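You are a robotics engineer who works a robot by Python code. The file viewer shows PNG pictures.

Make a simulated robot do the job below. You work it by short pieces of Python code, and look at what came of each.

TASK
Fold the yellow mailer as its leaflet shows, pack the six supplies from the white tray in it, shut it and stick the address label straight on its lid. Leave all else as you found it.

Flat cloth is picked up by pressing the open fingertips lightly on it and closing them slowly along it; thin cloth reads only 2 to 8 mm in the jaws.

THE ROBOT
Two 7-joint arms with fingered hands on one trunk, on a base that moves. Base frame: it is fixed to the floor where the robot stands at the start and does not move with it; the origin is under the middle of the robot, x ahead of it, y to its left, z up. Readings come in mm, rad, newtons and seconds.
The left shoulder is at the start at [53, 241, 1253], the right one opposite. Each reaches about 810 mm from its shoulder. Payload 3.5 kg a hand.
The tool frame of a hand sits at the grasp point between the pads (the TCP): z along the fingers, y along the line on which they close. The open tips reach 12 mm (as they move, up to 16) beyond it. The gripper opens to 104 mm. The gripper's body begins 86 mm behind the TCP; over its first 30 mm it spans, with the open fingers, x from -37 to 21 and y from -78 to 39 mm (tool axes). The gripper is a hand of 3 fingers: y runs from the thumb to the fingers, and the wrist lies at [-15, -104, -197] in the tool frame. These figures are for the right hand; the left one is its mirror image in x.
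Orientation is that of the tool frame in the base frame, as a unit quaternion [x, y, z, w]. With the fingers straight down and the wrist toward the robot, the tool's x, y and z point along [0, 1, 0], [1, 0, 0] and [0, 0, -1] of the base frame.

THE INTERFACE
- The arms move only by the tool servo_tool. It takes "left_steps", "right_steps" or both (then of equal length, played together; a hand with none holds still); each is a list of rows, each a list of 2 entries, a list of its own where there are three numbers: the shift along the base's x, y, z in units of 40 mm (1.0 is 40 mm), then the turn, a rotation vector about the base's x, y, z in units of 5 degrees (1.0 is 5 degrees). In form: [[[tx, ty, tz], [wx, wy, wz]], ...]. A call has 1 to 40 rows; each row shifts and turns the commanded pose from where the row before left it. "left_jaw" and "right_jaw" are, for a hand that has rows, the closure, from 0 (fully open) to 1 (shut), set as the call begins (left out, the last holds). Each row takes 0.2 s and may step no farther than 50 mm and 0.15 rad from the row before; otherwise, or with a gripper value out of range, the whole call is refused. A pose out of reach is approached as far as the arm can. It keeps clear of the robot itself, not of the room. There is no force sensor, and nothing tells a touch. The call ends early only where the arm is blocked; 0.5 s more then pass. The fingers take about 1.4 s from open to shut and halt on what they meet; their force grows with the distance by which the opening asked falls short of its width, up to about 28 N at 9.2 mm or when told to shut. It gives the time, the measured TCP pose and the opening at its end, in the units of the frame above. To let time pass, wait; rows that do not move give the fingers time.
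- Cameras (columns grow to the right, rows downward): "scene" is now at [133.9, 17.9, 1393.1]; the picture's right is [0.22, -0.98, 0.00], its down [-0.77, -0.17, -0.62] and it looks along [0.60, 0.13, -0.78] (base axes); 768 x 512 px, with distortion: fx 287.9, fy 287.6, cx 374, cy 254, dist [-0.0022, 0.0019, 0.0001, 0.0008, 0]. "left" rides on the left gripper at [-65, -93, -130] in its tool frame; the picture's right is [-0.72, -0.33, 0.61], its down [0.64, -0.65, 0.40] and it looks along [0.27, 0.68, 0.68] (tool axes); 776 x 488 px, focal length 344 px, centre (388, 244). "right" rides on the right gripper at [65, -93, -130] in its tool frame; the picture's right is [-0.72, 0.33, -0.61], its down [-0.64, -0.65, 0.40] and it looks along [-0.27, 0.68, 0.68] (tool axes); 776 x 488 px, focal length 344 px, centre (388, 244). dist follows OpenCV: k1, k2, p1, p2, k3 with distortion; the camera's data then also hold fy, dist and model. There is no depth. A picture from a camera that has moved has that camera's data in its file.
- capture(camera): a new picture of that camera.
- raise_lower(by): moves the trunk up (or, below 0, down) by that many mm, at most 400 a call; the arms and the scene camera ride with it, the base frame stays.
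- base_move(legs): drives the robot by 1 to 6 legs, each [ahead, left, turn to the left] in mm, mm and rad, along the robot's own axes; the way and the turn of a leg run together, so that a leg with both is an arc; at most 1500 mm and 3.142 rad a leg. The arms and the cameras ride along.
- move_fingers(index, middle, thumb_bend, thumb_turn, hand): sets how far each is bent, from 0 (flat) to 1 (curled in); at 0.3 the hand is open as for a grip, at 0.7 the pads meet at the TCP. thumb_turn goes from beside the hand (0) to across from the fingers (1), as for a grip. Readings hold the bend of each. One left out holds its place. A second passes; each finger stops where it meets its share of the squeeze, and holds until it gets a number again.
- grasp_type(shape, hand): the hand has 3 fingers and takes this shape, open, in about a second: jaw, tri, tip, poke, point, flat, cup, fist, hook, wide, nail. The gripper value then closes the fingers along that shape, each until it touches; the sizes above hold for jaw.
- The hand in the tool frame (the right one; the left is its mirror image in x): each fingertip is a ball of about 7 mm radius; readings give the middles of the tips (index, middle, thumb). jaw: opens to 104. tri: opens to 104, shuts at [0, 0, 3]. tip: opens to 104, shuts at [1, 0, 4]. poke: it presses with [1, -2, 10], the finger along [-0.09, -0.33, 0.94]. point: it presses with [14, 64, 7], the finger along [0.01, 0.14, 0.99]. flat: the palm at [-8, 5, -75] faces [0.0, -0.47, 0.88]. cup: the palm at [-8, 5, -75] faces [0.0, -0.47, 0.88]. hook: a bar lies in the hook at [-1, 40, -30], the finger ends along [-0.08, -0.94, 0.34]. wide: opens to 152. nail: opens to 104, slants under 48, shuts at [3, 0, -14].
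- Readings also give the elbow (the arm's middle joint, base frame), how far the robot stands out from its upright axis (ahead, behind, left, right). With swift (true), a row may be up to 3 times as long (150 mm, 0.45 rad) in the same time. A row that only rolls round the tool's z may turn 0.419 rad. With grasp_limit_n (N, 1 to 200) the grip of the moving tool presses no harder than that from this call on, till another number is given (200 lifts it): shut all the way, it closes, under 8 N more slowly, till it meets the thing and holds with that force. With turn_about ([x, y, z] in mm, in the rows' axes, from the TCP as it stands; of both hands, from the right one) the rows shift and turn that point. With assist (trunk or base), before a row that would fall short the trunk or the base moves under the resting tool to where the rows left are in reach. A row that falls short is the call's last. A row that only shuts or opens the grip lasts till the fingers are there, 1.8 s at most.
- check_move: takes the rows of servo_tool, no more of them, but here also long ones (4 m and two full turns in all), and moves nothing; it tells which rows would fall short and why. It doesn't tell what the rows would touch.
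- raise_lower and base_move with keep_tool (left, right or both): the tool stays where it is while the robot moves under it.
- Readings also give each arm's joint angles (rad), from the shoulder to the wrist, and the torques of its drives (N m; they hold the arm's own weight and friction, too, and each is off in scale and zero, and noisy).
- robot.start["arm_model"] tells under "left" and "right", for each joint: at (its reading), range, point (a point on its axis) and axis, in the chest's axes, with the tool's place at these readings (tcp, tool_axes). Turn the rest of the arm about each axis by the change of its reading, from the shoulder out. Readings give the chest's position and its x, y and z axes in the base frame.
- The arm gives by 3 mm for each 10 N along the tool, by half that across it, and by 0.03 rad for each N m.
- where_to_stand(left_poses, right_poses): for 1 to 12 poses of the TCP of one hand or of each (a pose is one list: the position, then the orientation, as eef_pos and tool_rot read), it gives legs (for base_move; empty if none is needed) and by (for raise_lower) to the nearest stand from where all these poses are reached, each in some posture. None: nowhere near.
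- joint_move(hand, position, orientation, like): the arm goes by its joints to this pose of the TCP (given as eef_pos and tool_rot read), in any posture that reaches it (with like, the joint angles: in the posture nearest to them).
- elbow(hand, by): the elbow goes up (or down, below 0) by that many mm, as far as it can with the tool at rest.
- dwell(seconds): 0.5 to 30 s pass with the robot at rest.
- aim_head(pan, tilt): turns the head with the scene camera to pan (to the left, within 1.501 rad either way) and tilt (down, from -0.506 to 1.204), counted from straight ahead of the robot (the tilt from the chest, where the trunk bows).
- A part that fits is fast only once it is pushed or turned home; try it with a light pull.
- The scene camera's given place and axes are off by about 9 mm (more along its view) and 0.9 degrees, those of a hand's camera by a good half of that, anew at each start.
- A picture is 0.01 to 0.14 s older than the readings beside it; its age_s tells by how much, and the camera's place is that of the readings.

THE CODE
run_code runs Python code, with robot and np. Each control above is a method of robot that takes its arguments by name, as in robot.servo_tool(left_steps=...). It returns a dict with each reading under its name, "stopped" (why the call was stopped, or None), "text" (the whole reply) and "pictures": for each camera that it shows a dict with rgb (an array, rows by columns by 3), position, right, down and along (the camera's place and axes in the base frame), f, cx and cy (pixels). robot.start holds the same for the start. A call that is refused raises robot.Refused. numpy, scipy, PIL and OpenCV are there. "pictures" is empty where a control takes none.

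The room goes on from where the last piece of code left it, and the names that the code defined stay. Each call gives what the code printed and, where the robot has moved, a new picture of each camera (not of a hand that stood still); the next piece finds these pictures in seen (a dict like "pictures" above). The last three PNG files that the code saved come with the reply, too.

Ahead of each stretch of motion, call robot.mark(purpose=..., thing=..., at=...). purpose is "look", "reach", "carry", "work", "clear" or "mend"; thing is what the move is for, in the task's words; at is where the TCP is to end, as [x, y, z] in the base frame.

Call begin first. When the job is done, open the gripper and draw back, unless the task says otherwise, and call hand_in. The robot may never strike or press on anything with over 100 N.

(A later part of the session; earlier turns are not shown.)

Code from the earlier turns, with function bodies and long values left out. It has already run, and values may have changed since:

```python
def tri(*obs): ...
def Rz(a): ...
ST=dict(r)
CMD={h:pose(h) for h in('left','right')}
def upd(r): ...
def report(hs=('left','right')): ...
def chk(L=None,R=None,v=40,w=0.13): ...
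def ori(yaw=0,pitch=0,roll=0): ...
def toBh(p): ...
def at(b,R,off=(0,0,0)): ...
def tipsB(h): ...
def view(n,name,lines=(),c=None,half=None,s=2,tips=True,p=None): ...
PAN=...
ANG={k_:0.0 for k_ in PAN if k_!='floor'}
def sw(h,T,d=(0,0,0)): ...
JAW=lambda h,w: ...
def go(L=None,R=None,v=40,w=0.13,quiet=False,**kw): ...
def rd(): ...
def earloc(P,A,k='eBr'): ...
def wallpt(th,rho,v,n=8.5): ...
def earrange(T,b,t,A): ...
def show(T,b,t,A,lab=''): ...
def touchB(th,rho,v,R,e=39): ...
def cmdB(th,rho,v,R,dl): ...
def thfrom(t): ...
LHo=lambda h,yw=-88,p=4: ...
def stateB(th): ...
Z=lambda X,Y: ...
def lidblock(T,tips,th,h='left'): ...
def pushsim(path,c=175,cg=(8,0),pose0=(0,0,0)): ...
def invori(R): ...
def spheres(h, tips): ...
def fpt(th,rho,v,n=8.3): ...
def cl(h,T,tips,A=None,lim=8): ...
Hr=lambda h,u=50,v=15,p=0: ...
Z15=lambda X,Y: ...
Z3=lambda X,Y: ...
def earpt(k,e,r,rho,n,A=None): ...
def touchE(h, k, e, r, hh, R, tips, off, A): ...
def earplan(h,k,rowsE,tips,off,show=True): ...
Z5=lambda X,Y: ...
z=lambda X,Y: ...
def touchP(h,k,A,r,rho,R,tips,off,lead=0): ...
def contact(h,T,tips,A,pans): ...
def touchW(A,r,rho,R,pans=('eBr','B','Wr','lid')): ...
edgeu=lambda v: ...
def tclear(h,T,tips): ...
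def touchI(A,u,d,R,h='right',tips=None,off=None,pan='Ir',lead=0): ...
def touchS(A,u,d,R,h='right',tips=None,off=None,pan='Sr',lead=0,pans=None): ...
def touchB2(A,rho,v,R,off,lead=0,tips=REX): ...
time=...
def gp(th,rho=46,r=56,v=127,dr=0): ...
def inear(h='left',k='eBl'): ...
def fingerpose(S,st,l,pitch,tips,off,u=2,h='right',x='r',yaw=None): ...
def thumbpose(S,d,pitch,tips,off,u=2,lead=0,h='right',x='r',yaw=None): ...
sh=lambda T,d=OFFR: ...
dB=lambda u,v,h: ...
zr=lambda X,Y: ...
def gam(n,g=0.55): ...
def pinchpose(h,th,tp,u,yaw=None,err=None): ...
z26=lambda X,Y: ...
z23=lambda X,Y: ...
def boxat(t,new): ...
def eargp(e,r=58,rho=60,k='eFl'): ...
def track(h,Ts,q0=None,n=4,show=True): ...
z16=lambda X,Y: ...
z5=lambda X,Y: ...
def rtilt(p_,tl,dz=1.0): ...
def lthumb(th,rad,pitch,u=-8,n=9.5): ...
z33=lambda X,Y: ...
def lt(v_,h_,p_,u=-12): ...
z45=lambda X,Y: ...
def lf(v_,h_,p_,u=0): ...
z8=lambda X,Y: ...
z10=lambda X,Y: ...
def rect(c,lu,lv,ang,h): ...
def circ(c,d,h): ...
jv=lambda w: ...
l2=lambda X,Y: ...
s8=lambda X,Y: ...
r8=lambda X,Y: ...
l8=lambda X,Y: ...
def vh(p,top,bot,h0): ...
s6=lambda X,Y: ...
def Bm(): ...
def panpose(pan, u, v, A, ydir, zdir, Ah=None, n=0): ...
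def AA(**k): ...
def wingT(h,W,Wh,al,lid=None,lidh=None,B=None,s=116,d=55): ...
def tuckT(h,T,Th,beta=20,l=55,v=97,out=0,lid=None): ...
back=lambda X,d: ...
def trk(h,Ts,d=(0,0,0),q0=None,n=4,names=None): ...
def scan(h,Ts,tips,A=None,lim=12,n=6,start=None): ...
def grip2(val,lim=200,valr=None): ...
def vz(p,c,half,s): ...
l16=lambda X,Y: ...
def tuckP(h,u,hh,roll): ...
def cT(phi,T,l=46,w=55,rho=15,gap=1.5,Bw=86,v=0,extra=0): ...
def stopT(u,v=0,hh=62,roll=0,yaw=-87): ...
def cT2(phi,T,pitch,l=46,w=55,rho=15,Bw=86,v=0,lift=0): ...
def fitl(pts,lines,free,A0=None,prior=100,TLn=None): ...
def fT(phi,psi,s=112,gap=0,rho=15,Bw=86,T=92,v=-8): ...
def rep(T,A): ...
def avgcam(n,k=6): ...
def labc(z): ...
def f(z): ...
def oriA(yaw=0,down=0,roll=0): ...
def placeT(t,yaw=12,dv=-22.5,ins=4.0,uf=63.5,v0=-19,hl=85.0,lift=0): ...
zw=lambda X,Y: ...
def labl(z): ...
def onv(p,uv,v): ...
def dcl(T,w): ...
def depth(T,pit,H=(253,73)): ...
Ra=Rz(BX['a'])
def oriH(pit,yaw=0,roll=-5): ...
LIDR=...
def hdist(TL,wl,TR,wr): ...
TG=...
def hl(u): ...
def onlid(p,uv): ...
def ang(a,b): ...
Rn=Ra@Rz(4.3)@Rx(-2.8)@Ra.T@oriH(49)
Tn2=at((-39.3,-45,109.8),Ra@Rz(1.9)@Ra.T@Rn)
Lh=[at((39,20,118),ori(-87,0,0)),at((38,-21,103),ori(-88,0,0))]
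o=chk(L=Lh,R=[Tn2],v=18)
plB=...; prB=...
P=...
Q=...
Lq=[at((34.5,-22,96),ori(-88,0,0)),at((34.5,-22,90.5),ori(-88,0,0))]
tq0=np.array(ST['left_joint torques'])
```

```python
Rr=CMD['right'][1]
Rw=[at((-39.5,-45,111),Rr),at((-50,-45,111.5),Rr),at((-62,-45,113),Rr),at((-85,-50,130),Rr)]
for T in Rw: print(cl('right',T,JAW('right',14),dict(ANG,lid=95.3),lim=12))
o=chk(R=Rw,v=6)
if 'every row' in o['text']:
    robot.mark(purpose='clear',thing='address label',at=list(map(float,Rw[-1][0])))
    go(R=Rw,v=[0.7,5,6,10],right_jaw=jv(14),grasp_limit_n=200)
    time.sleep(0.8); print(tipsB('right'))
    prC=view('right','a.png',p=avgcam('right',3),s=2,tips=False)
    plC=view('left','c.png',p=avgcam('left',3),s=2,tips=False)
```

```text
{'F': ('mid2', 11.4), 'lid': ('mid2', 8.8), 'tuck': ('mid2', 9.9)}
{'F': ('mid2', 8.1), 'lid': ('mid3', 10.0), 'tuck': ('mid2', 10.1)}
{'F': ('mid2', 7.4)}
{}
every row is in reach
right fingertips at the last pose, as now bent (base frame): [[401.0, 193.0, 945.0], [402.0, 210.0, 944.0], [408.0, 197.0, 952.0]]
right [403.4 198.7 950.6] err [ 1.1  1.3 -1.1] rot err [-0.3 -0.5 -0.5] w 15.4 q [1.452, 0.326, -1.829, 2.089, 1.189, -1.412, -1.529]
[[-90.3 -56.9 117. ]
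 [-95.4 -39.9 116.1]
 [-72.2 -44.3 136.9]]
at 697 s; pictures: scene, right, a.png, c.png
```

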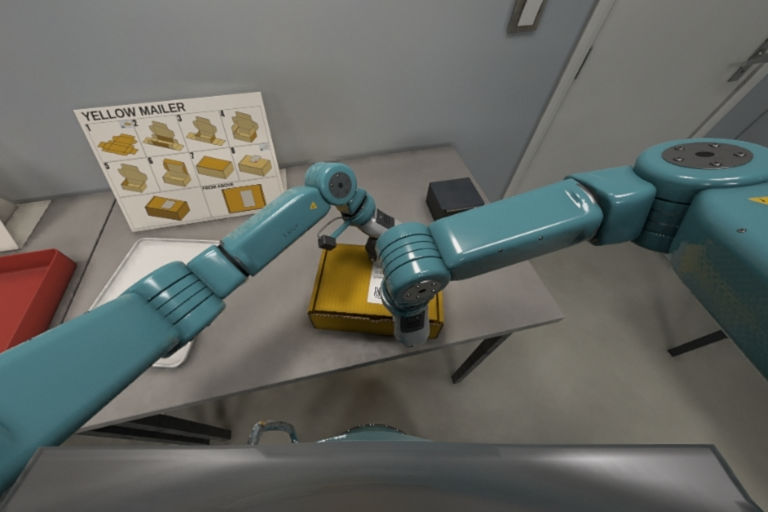

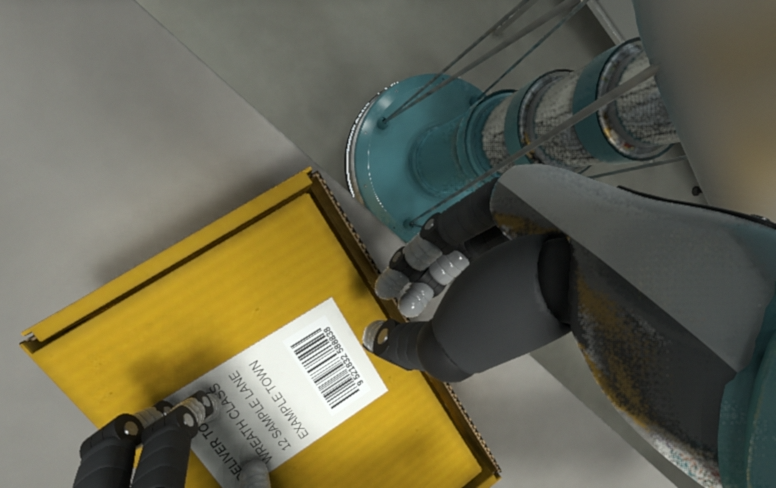

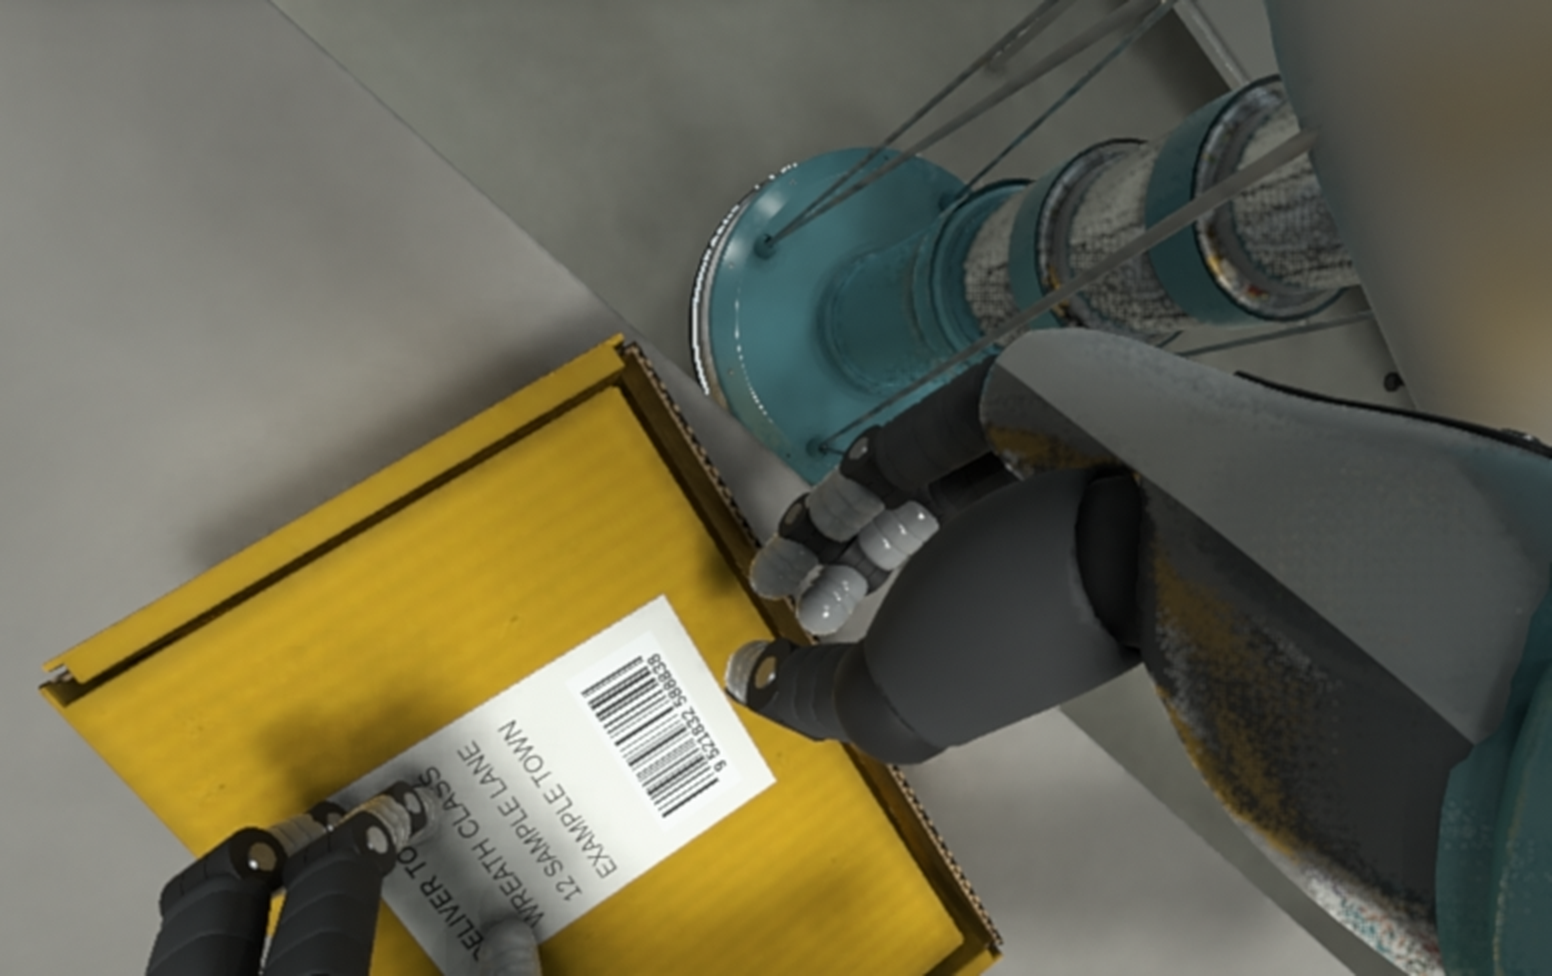

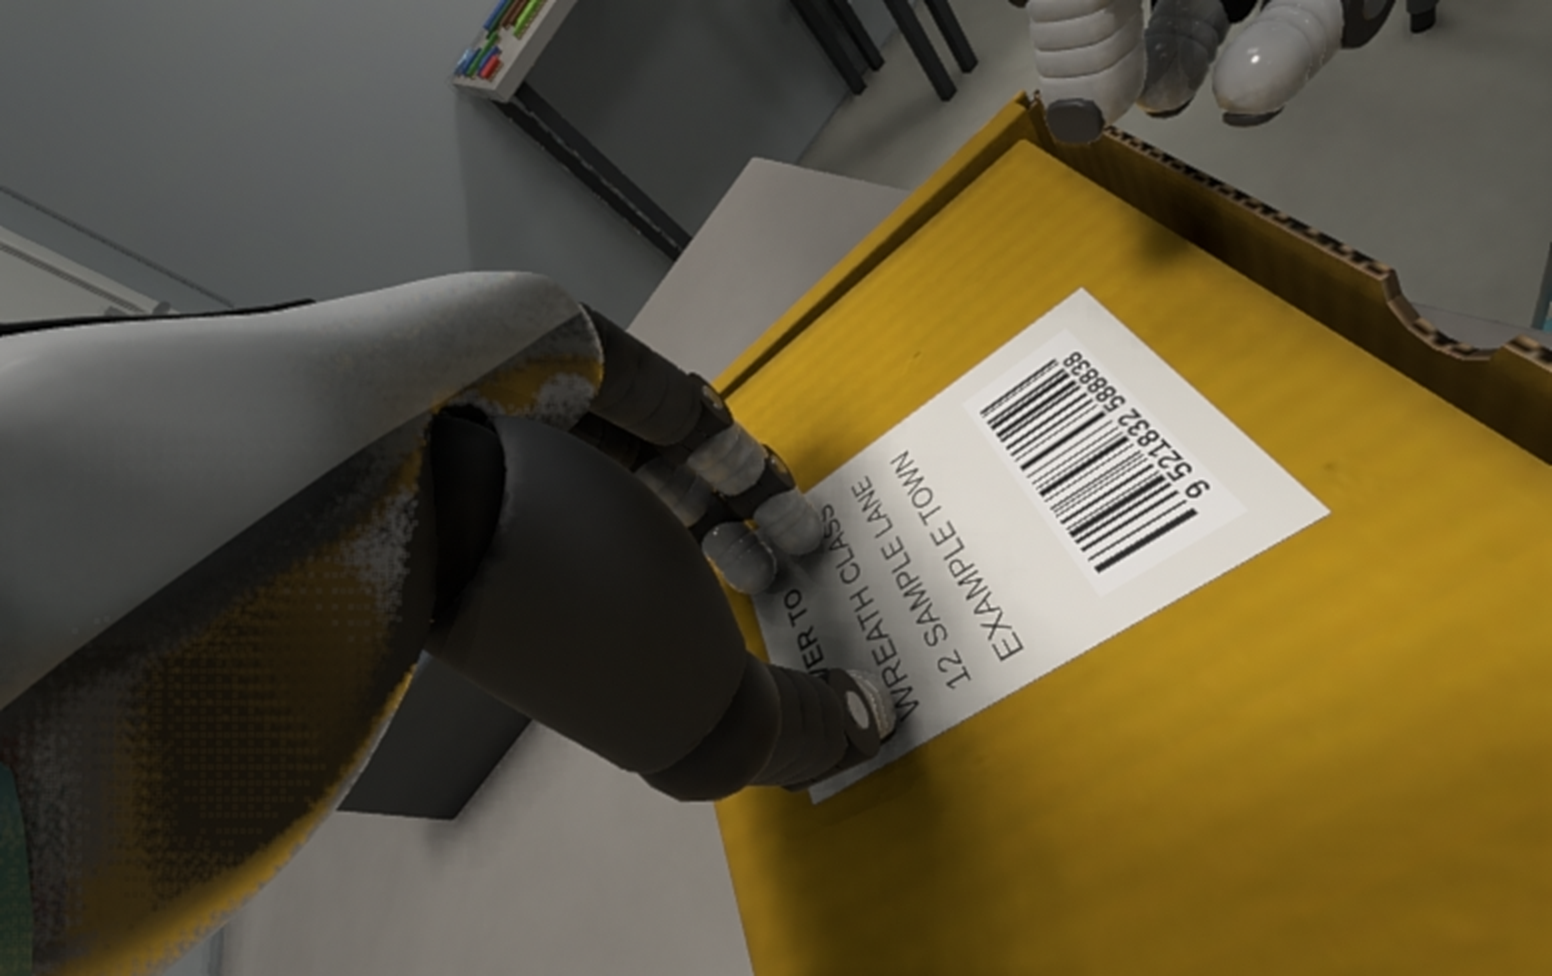

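```python
P={k:onlid(prC,zw(*v)) for k,v in dict(NR=(665,595),NL=(777,781),R1=(328,797),L1=(540,940),lNR=(616,386),lFR=(68,708),lNL=(965,940)).items()}
print({k:v.round(1).tolist() for k,v in P.items()})
print('label near',ang(P['NR'],P['NL']),'right',ang(P['NR'],P['R1']),'left',ang(P['NL'],P['L1']),'| lid right',ang(P['lNR'],P['lFR']),'front',ang(P['lNR'],P['lNL']))
Q={k:onlid(plC,zw(*v)) for k,v in dict(NR=(1082,287),NL=(1332,512),FL=(812,804),R1=(806,492),f1=(1024,140),f2=(1550,465)).items()}
print({k:v.round(1).tolist() for k,v in Q.items()})
print('near',ang(Q['NR'],Q['NL']),'right',ang(Q['NR'],Q['R1']),'left',ang(Q['NL'],Q['FL']),'lid front',ang(Q['f1'],Q['f2']))
for a,b in [((665,595),(1082,287)),((777,781),(1332,512)),((616,386),(1024,140))]: print(toBh(tri((prC,*zw(*a)),(plC,*zw(*b)))[0]))
report(['left']); print(tipsB('left'))
```

```text
{'NR': [-64.0, -58.6, 81.3], 'NL': [-60.4, 16.5, 81.4], 'R1': [44.9, -64.0, 83.2], 'L1': [26.7, 12.0, 82.9], 'lNR': [-86.1, -120.4, 80.9], 'lFR': [76.8, -121.8, 83.7], 'lNL': [-84.3, 116.1, 81.0]}
label near -2.8 right -2.8 left -3.0 | lid right -0.5 front -0.4
{'NR': [-60.9, -61.7, 81.4], 'NL': [-57.4, 13.8, 81.4], 'FL': [56.8, 7.6, 83.4], 'R1': [25.8, -66.9, 82.8], 'f1': [-82.5, -120.7, 81.0], 'f2': [-81.5, 24.7, 81.0]}
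near -2.7 right -3.4 left -3.1 lid front -0.4
[-62.34 -59.6   83.1 ]
[-58.84  14.84  83.  ]
[ -84.43 -120.95   80.5 ]
left [524.3 177.  916.2] err [ 0.8 -0.8  4. ] rot err [-0.5 -0.1 -0.2] w 35.9 q [0.88, 0.115, -0.887, 1.241, -1.984, 1.288, 2.26]
[[ 30.7 -47.7  91. ]
 [ 46.6 -47.1  90.3]
 [ 35.2   3.5  90.8]]
at 697 s; pictures: none, as the robot has not moved
```

```python
R0=ori(-88,0,0)
Lz=[at((30,-22,101),R0),at((-1,-23,101),R0),at((-5,-23,95.5),R0),at((-5,-23,90),R0),at((-5,-23,90),R0),at((-5,-23,90),R0),at((-5,-23,90),R0),
    at((-8,-23,100),R0),at((-40,-22,100),R0),at((-44,-22,94.5),R0),at((-44,-22,89.3),R0)]
Rz_=[at((-100,-85,150),Rr),at((-105,-160,180),Rr),at((-100,-205,195),Rr),at((-95,-230,200),Rr)]
print(hdist(Lz[1],36,Rz_[1],104),hdist(Lz[0],36,Rz_[0],60),hdist(Lz[-1],36,Rz_[-1],104))
o=chk(L=Lz,R=Rz_,v=30)
if 'every row' in o['text']:
    robot.mark(purpose='work',thing='address label',at=list(map(float,Lz[-1][0])))
    go(L=Lz,R=Rz_,v=[25,30,25,9,3,3,3,8,16,5,2.5],right_jaw=0.0)
    time.sleep(0.8); print(tipsB('left'))
    prC=view('right','a.png',p=avgcam('right',3),s=2,tips=False)
    plC=view('left','c.png',p=avgcam('left',3),s=2,tips=False)
```

```text
89.8 75.4 152.4
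right hand would fall short: row 8 (row 8: joint 4 at its end (1 is at the shoulder); short by 25.0 mm and 0.0 rad; the last pose is in reach with the trunk moved by 50.0 mm; with assist the robot looks for a place from which the rows are in reach)
left fingertips at the last pose, as now bent (base frame): [[438.0, 187.0, 907.0], [454.0, 181.0, 907.0], [461.0, 233.0, 908.0]]
right fingertips at the last pose, as now bent (base frame): [[317.0, 31.0, 1008.0], [318.0, 48.0, 1007.0], [339.0, 35.0, 1028.0]]
at 697 s; pictures: scene
```

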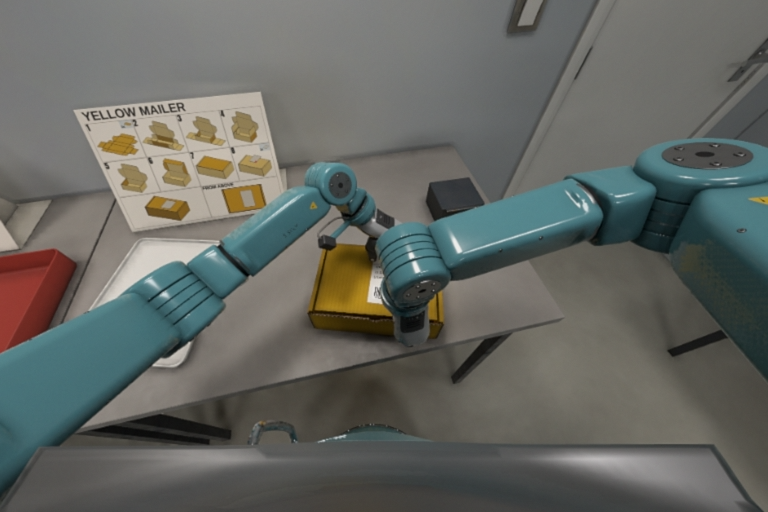

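```python
Rz_=[at((-85,-90,165),Rr),at((-55,-170,190),Rr),at((-35,-220,198),Rr),at((-25,-250,200),Rr)]
print([sw('right',T)[0] for T in Rz_],[cl('right',T,JAW('right',104),dict(ANG,lid=95.3,du=-7),lim=20) for T in Rz_])
print(hdist(Lz[1],36,Rz_[1],104),hdist(Lz[0],36,Rz_[0],60),hdist(Lz[-1],36,Rz_[-1],104))
o=chk(L=Lz,R=Rz_,v=30)
if 'every row' in o['text']:
    robot.mark(purpose='work',thing='address label',at=list(map(float,Lz[-1][0])))
    go(L=Lz,R=Rz_,v=[25,30,25,9,3,3,3,8,16,5,2.5],right_jaw=0.0)
    time.sleep(0.8); print(tipsB('left'))
    prC=view('right','a.png',p=avgcam('right',3),s=2,tips=False)
    plC=view('left','c.png',p=avgcam('left',3),s=2,tips=False)
```

```text
[304, 286, 291, 297] [{}, {}, {}, {}]
88.8 62.2 172.0
every row is in reach
left fingertips at the last pose, as now bent (base frame): [[438.0, 187.0, 907.0], [454.0, 181.0, 907.0], [461.0, 233.0, 908.0]]
right fingertips at the last pose, as now bent (base frame): [[374.0, -14.0, 1008.0], [375.0, 2.0, 1007.0], [396.0, -10.0, 1028.0]]
left [452.5 208.9 913.8] err [1.6 1.2 2.8] rot err [-0.  -0.1  0. ] w 37.0 q [0.719, 0.253, -0.932, 1.644, -2.079, 1.311, 2.487]
right [ 382.1   -8.3 1021.1] err [ 0.5  2.1 -0.6] rot err [-0.3 -0.5 -0.5] w 100.0 q [1.639, 1.072, -1.765, 2.274, 1.375, -1.407, -2.131]
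[[-47.8 -45.5  88.5]
 [-31.3 -44.9  89.4]
 [-43.5   5.6  88.6]]
at 702 s; pictures: scene, right, left, a.png, c.png
```

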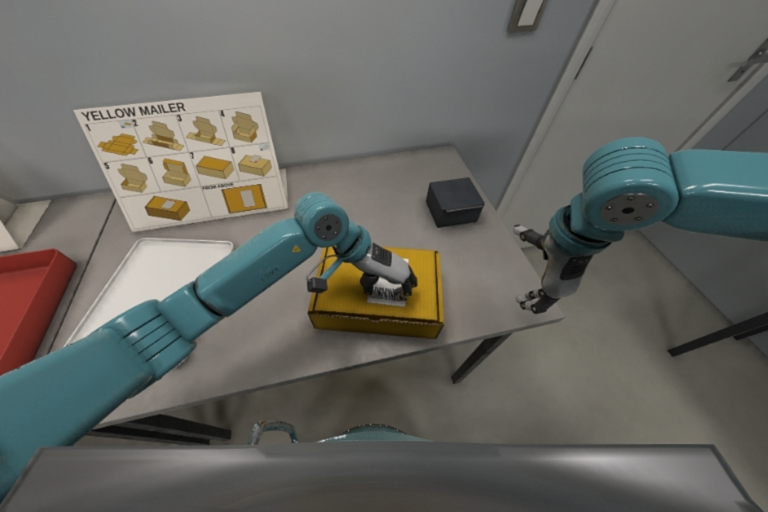

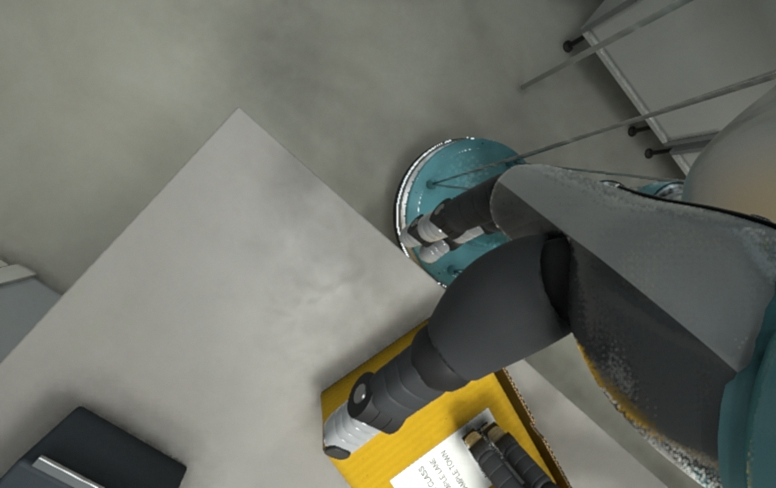

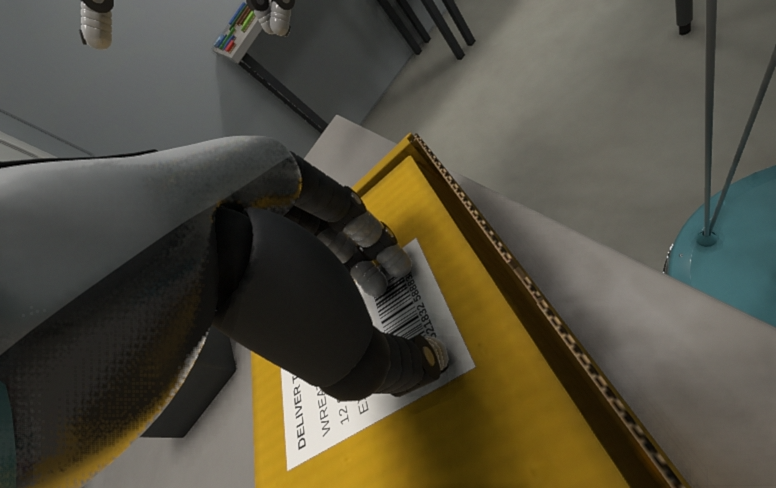

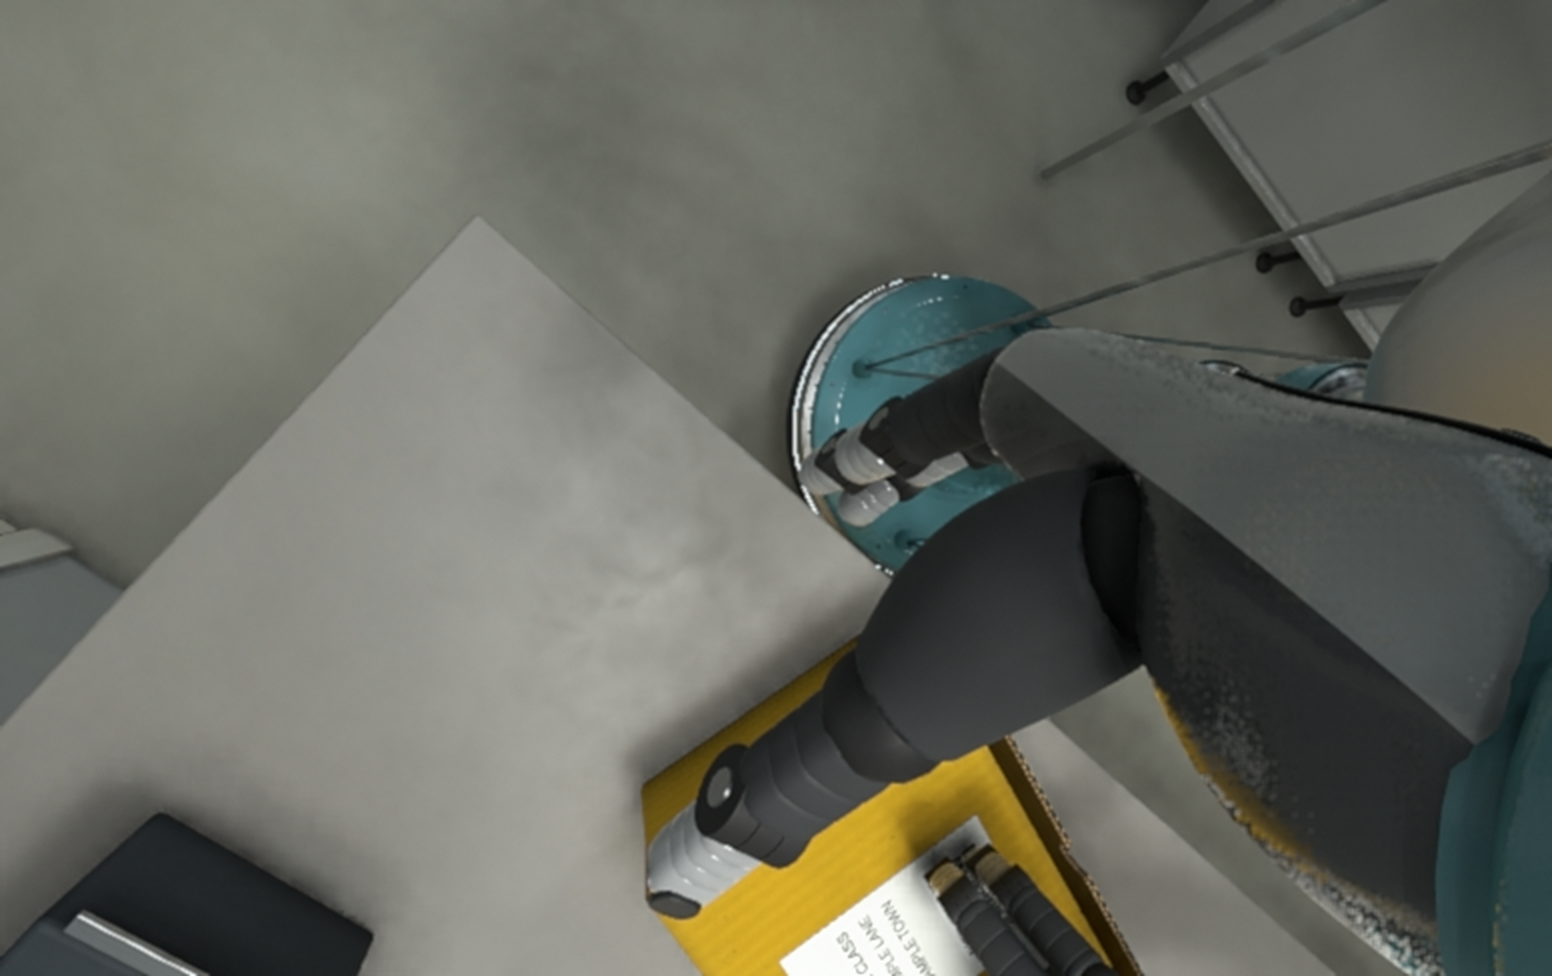

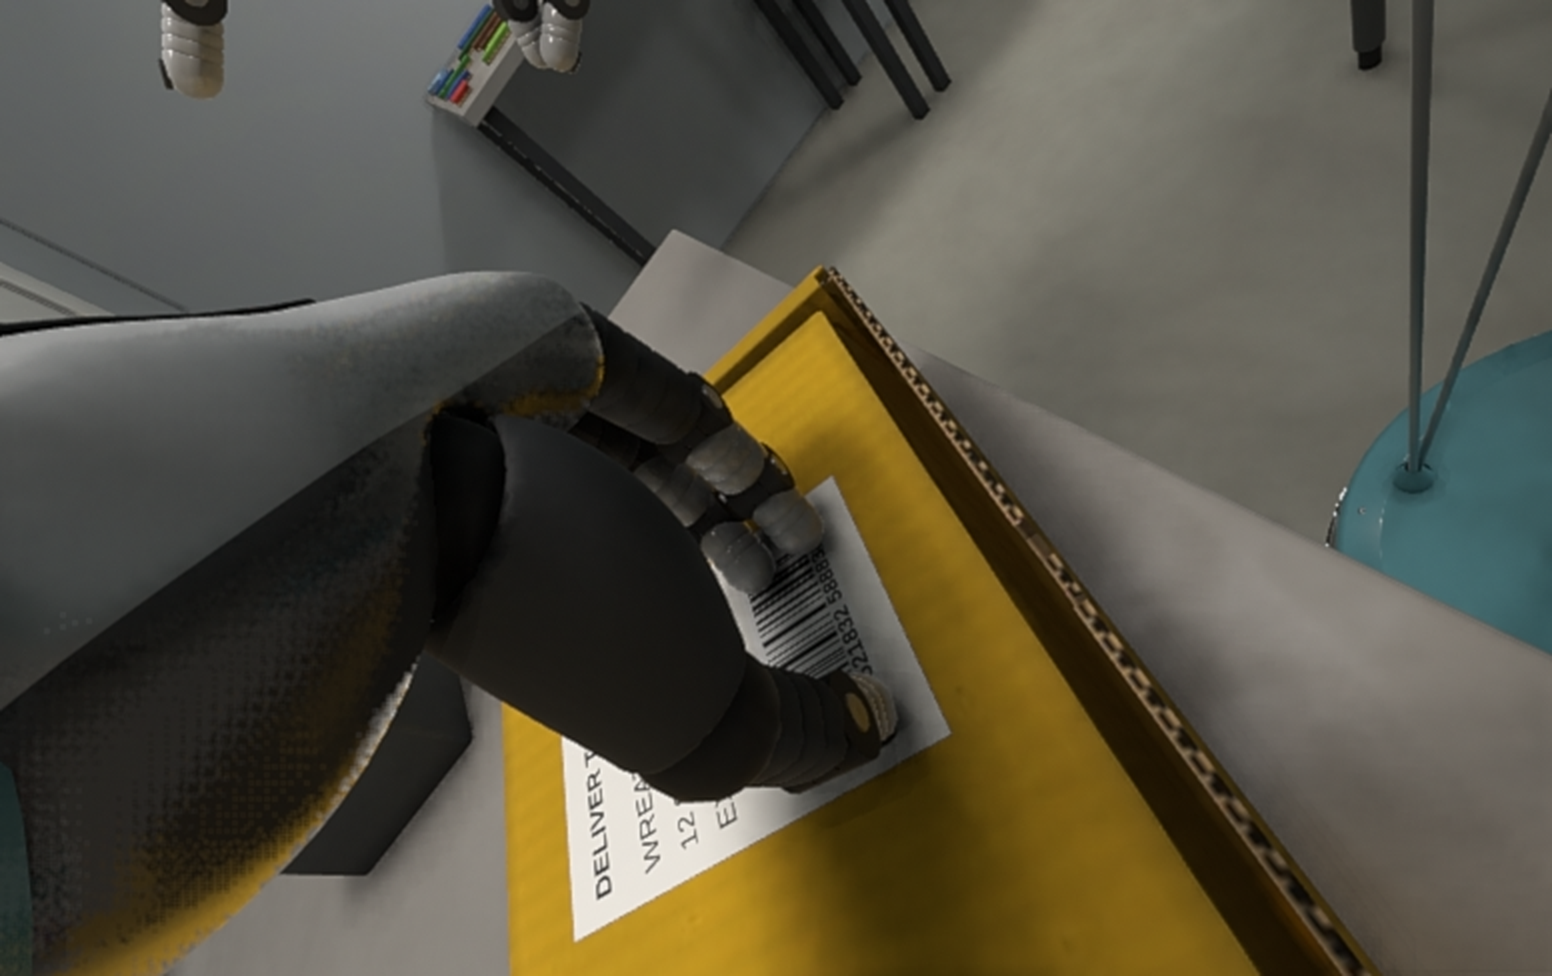

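```python
Lp1=[at((-44,-22,87.8),R0),at((-44,-22,87.8),R0),at((-44,-22,87.8),R0)]
robot.mark(purpose='work',thing='address label',at=list(map(float,Lp1[-1][0])))
go(L=Lp1,v=2); print(tipsB('left'))
Lc=[at((-44,-21,104),R0),at((-38,20,160),ori(-86,0,0)),at((-20,140,200),ori(-80,0,0)),at((-10,215,210),ori(-76,0,0))]
o=chk(L=Lc,v=35)
if 'every row' in o['text']:
    robot.mark(purpose='clear',thing='mailer',at=list(map(float,Lc[-1][0])))
    go(L=Lc[:1],v=10,quiet=True)
    go(L=Lc[1:],v=35,left_jaw=0.0)
    time.sleep(1.0)
    psF=view('scene','b.png',p=avgcam('scene',4),tips=False,c=(378,285),half=(80,60),s=9)
    plF=view('left','c.png',p=avgcam('left',3),s=2,tips=False)
```

```text
left [452.2 208.6 913.9] err [1.3 0.9 4.4] rot err [-0.2 -0.2  0.1] w 36.5 q [0.719, 0.251, -0.934, 1.646, -2.082, 1.309, 2.491]
[[-47.9 -45.9  88.6]
 [-30.9 -44.2  88.2]
 [-43.9   6.6  88.8]]
every row is in reach
left fingertips at the last pose, as now bent (base frame): [[565.0, 390.0, 1028.0], [582.0, 389.0, 1028.0], [578.0, 441.0, 1029.0]]
left [ 575.2  415.1 1032.3] err [2.6 1.3 0.6] rot err [-0.1  0.   0. ] w 96.8 q [0.768, 0.757, -0.522, 1.796, -1.663, 1.524, 2.41]
at 709 s; pictures: scene, left, b.png, c.png
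```

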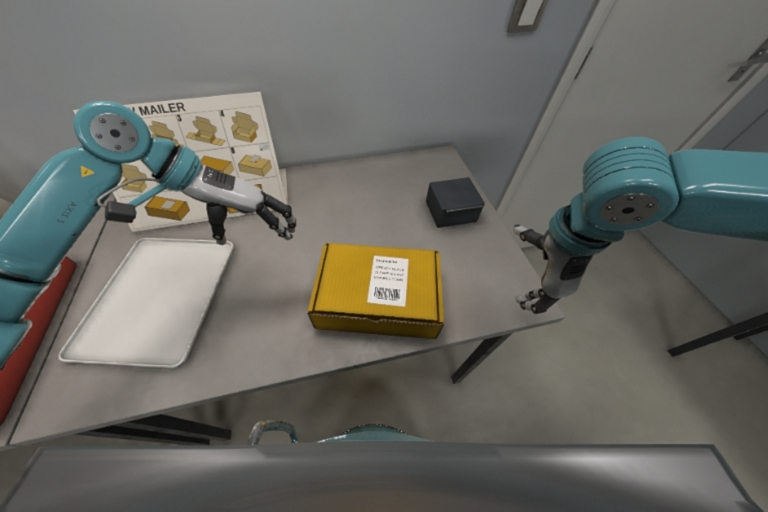

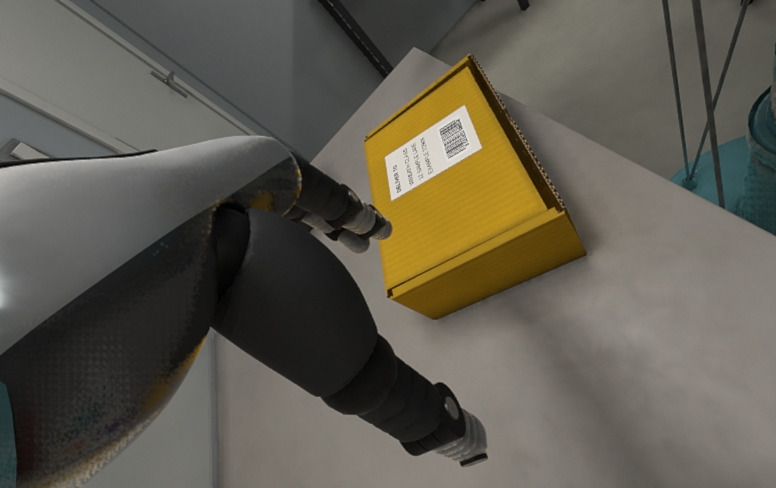

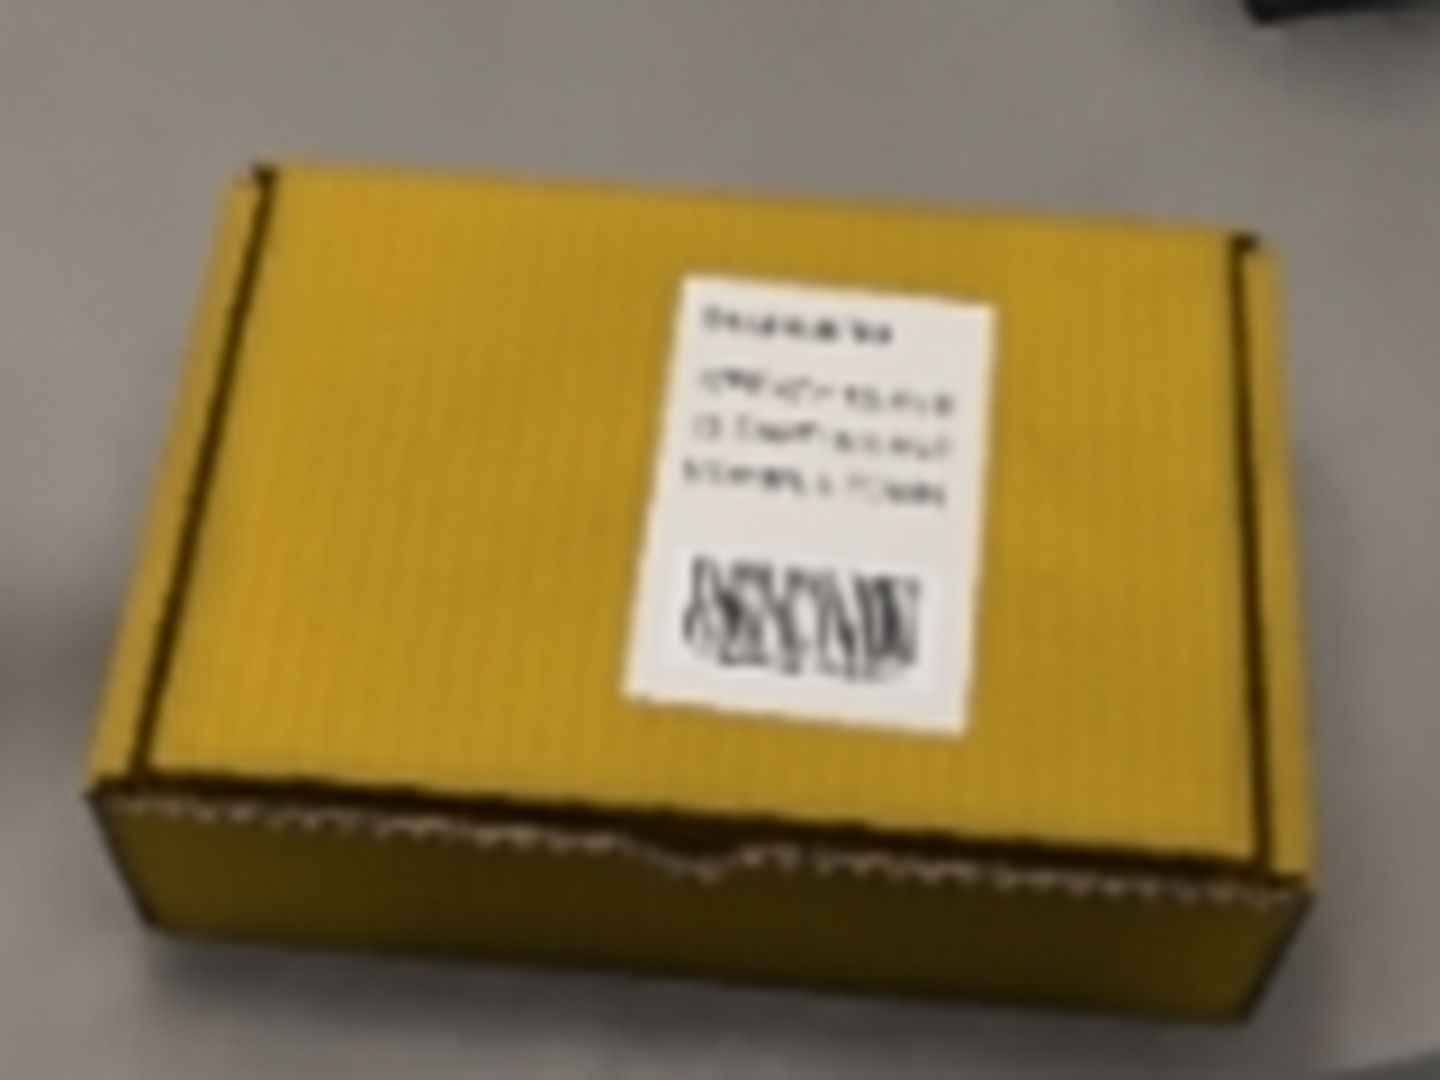

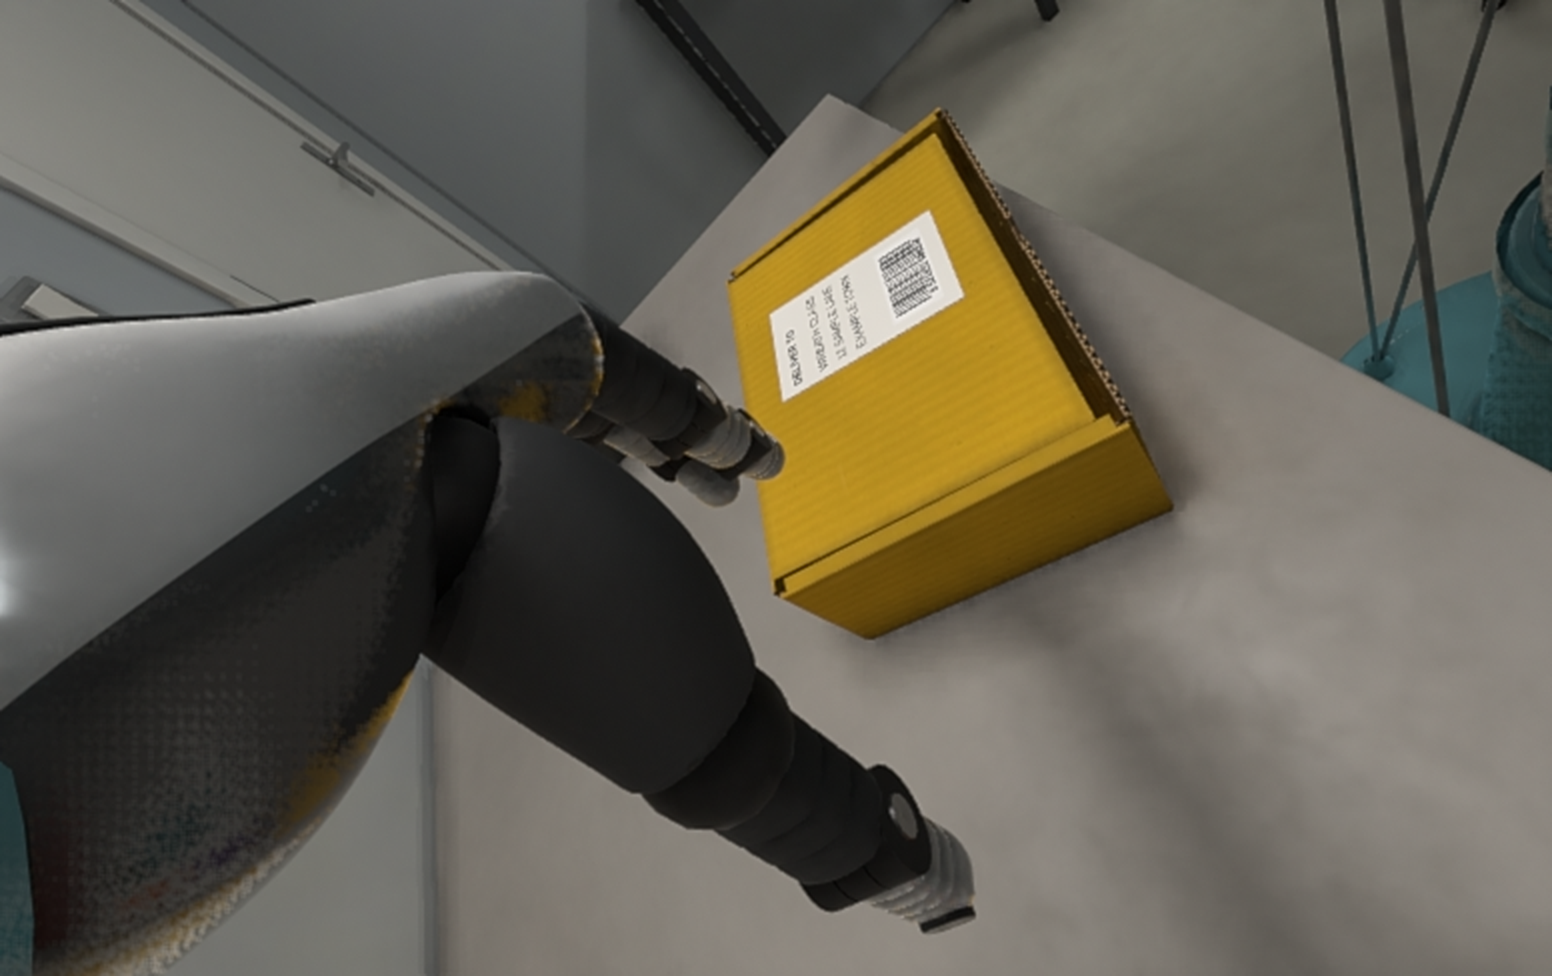

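```python
upd(robot.dwell(seconds=6))
plG=avgcam('left',3); psG=avgcam('scene',4)
import cv2
a=cv2.cvtColor(plF['rgb'],cv2.COLOR_RGB2GRAY).astype(np.float32); b=cv2.cvtColor(plG['rgb'],cv2.COLOR_RGB2GRAY).astype(np.float32)
for nm,(x0,y0,x1,y1) in dict(label=(420,95,495,170),lidcorner=(520,180,575,235),side=(380,270,450,325)).items(): print(nm,np.round(cv2.phaseCorrelate(a[y0:y1,x0:x1].copy(),b[y0:y1,x0:x1].copy())[0],2))
Q={k:onlid(plF,zw(*v)) for k,v in dict(NR=(930,210),NL=(964,297),FL=(783,402),FR=(769,315),lNR=(935,133),lNL=(1096,420),lFR=(736,280),lFL=(776,580)).items()}
print({k:v.round(1).tolist() for k,v in Q.items()})
print('label',ang(Q['NR'],Q['NL']),ang(Q['NR'],Q['FR']),ang(Q['NL'],Q['FL']),ang(Q['FR'],Q['FL']),'lid',ang(Q['lNR'],Q['lNL']),ang(Q['lNR'],Q['lFR']),ang(Q['lNL'],Q['lFL']))
zf=vz(psF,(378,285),(80,60),9)
Q={k:onlid(psF,zf(*v)) for k,v in dict(NR=(967,738),NL=(621,696),FL=(685,273),FR=(997,305),lNR=(1257,855),lNL=(150,767),lFR=(1232,232),lFL=(278,166)).items()}
print('label',ang(Q['NR'],Q['NL']),ang(Q['NR'],Q['FR']),ang(Q['NL'],Q['FL']),ang(Q['FR'],Q['FL']),'lid',ang(Q['lNR'],Q['lNL']),ang(Q['lNR'],Q['lFR']),ang(Q['lNL'],Q['lFL']))
view('scene','a.png',p=psG,tips=False,c=(384,256),half=(384,256),s=2)
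view('left','b.png',p=plG,tips=False,c=(480,190),half=(140,140),s=4)
```

```text
label [0.46 0.55]
lidcorner [ 0.02 -0.03]
side [-0.02  0.02]
{'NR': [-60.2, -59.4, 81.4], 'NL': [-55.9, 15.8, 81.4], 'FL': [57.6, 8.9, 83.4], 'FR': [54.5, -67.2, 83.3], 'lNR': [-82.4, -119.1, 81.0], 'lNL': [-80.1, 117.2, 81.0], 'lFR': [74.3, -123.0, 83.7], 'lFL': [82.2, 115.8, 83.8]}
label -3.2 -3.9 -3.5 -2.3 lid -0.6 -1.4 -0.5
label -3.2 -2.8 -2.7 -2.7 lid -0.4 -0.7 -0.2
at 718 s; pictures: scene, a.png, b.png
```

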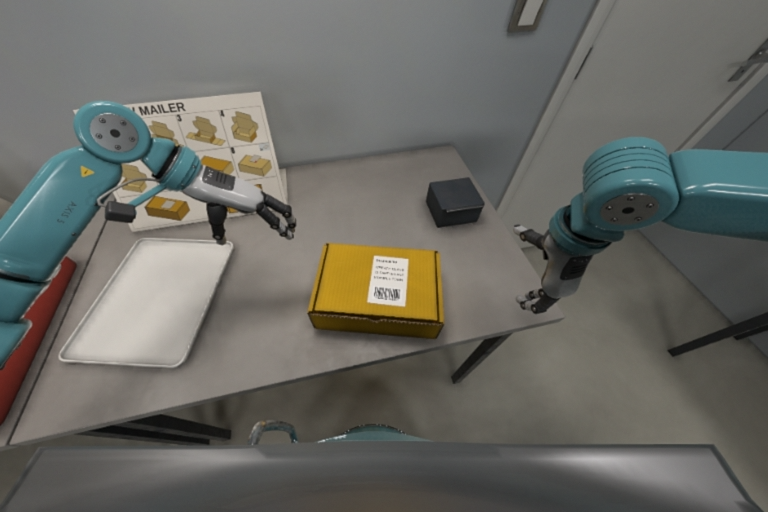

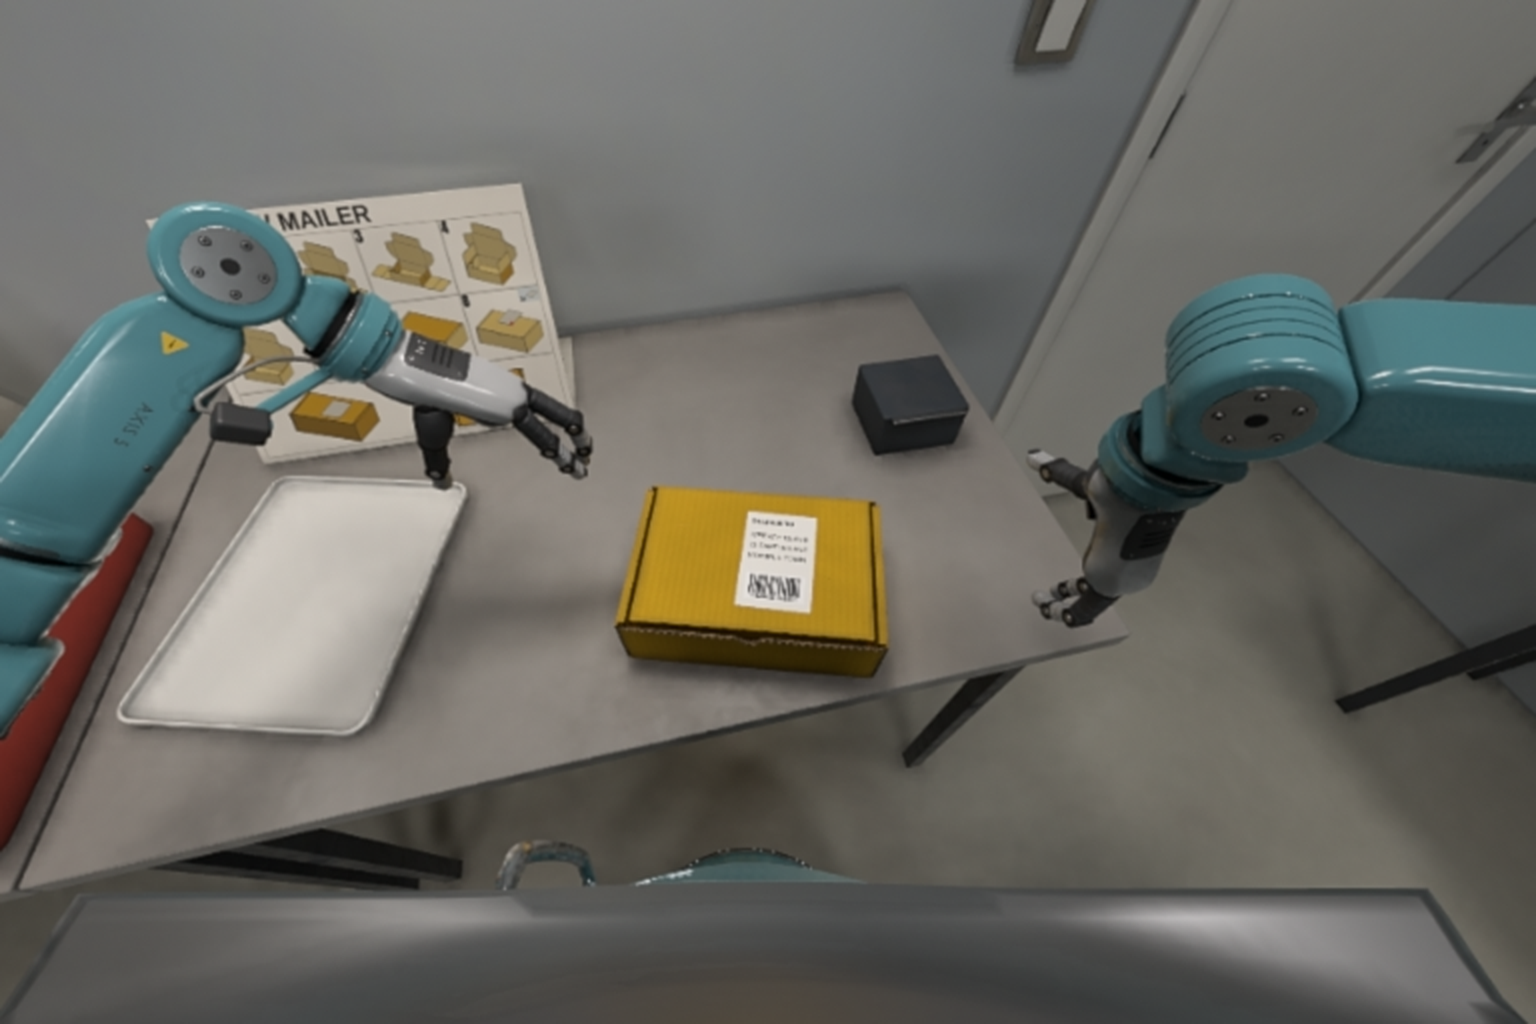

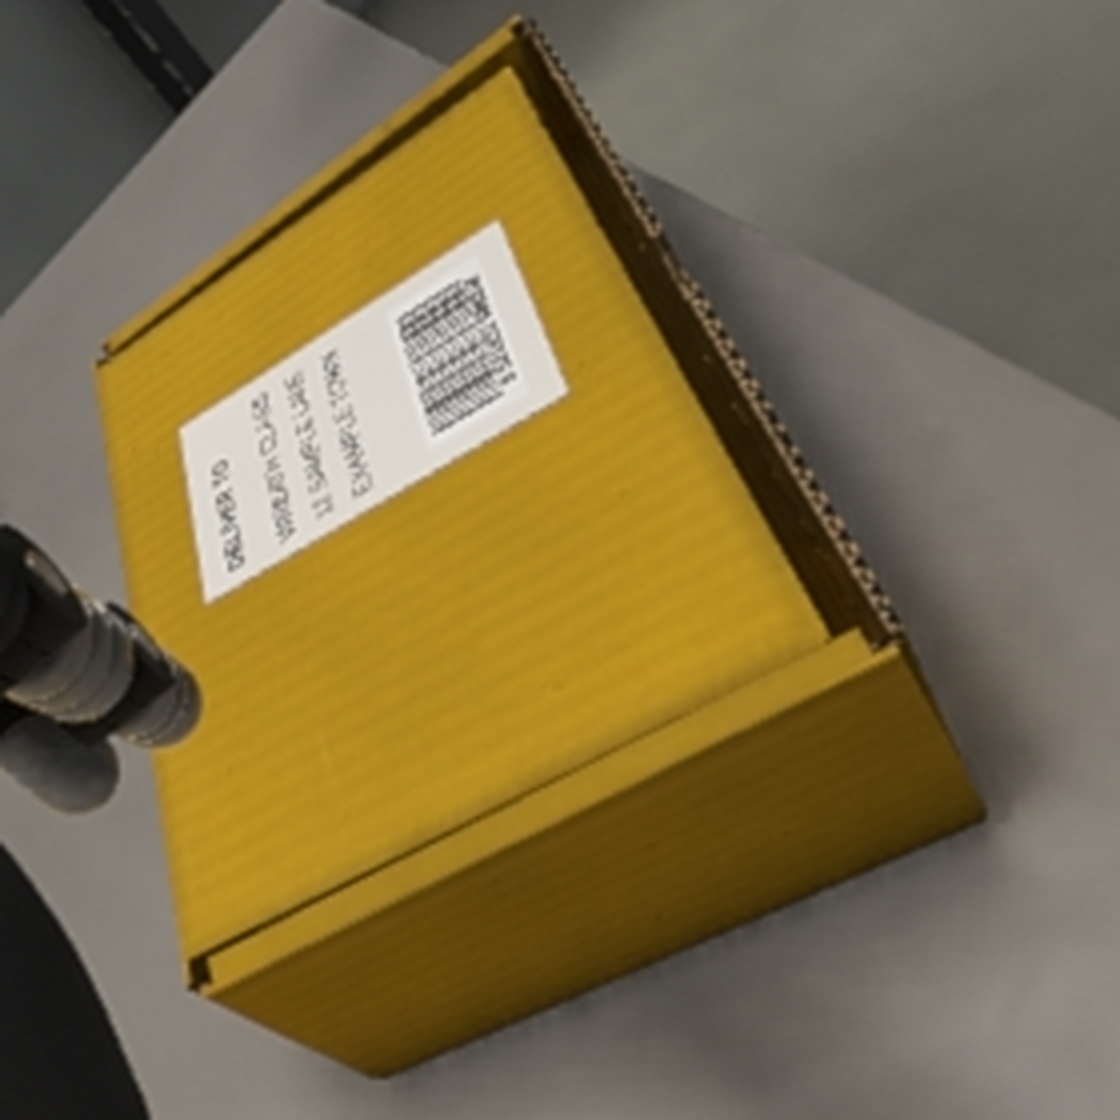

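Request:
hand_in()

```text
Handed in.
```

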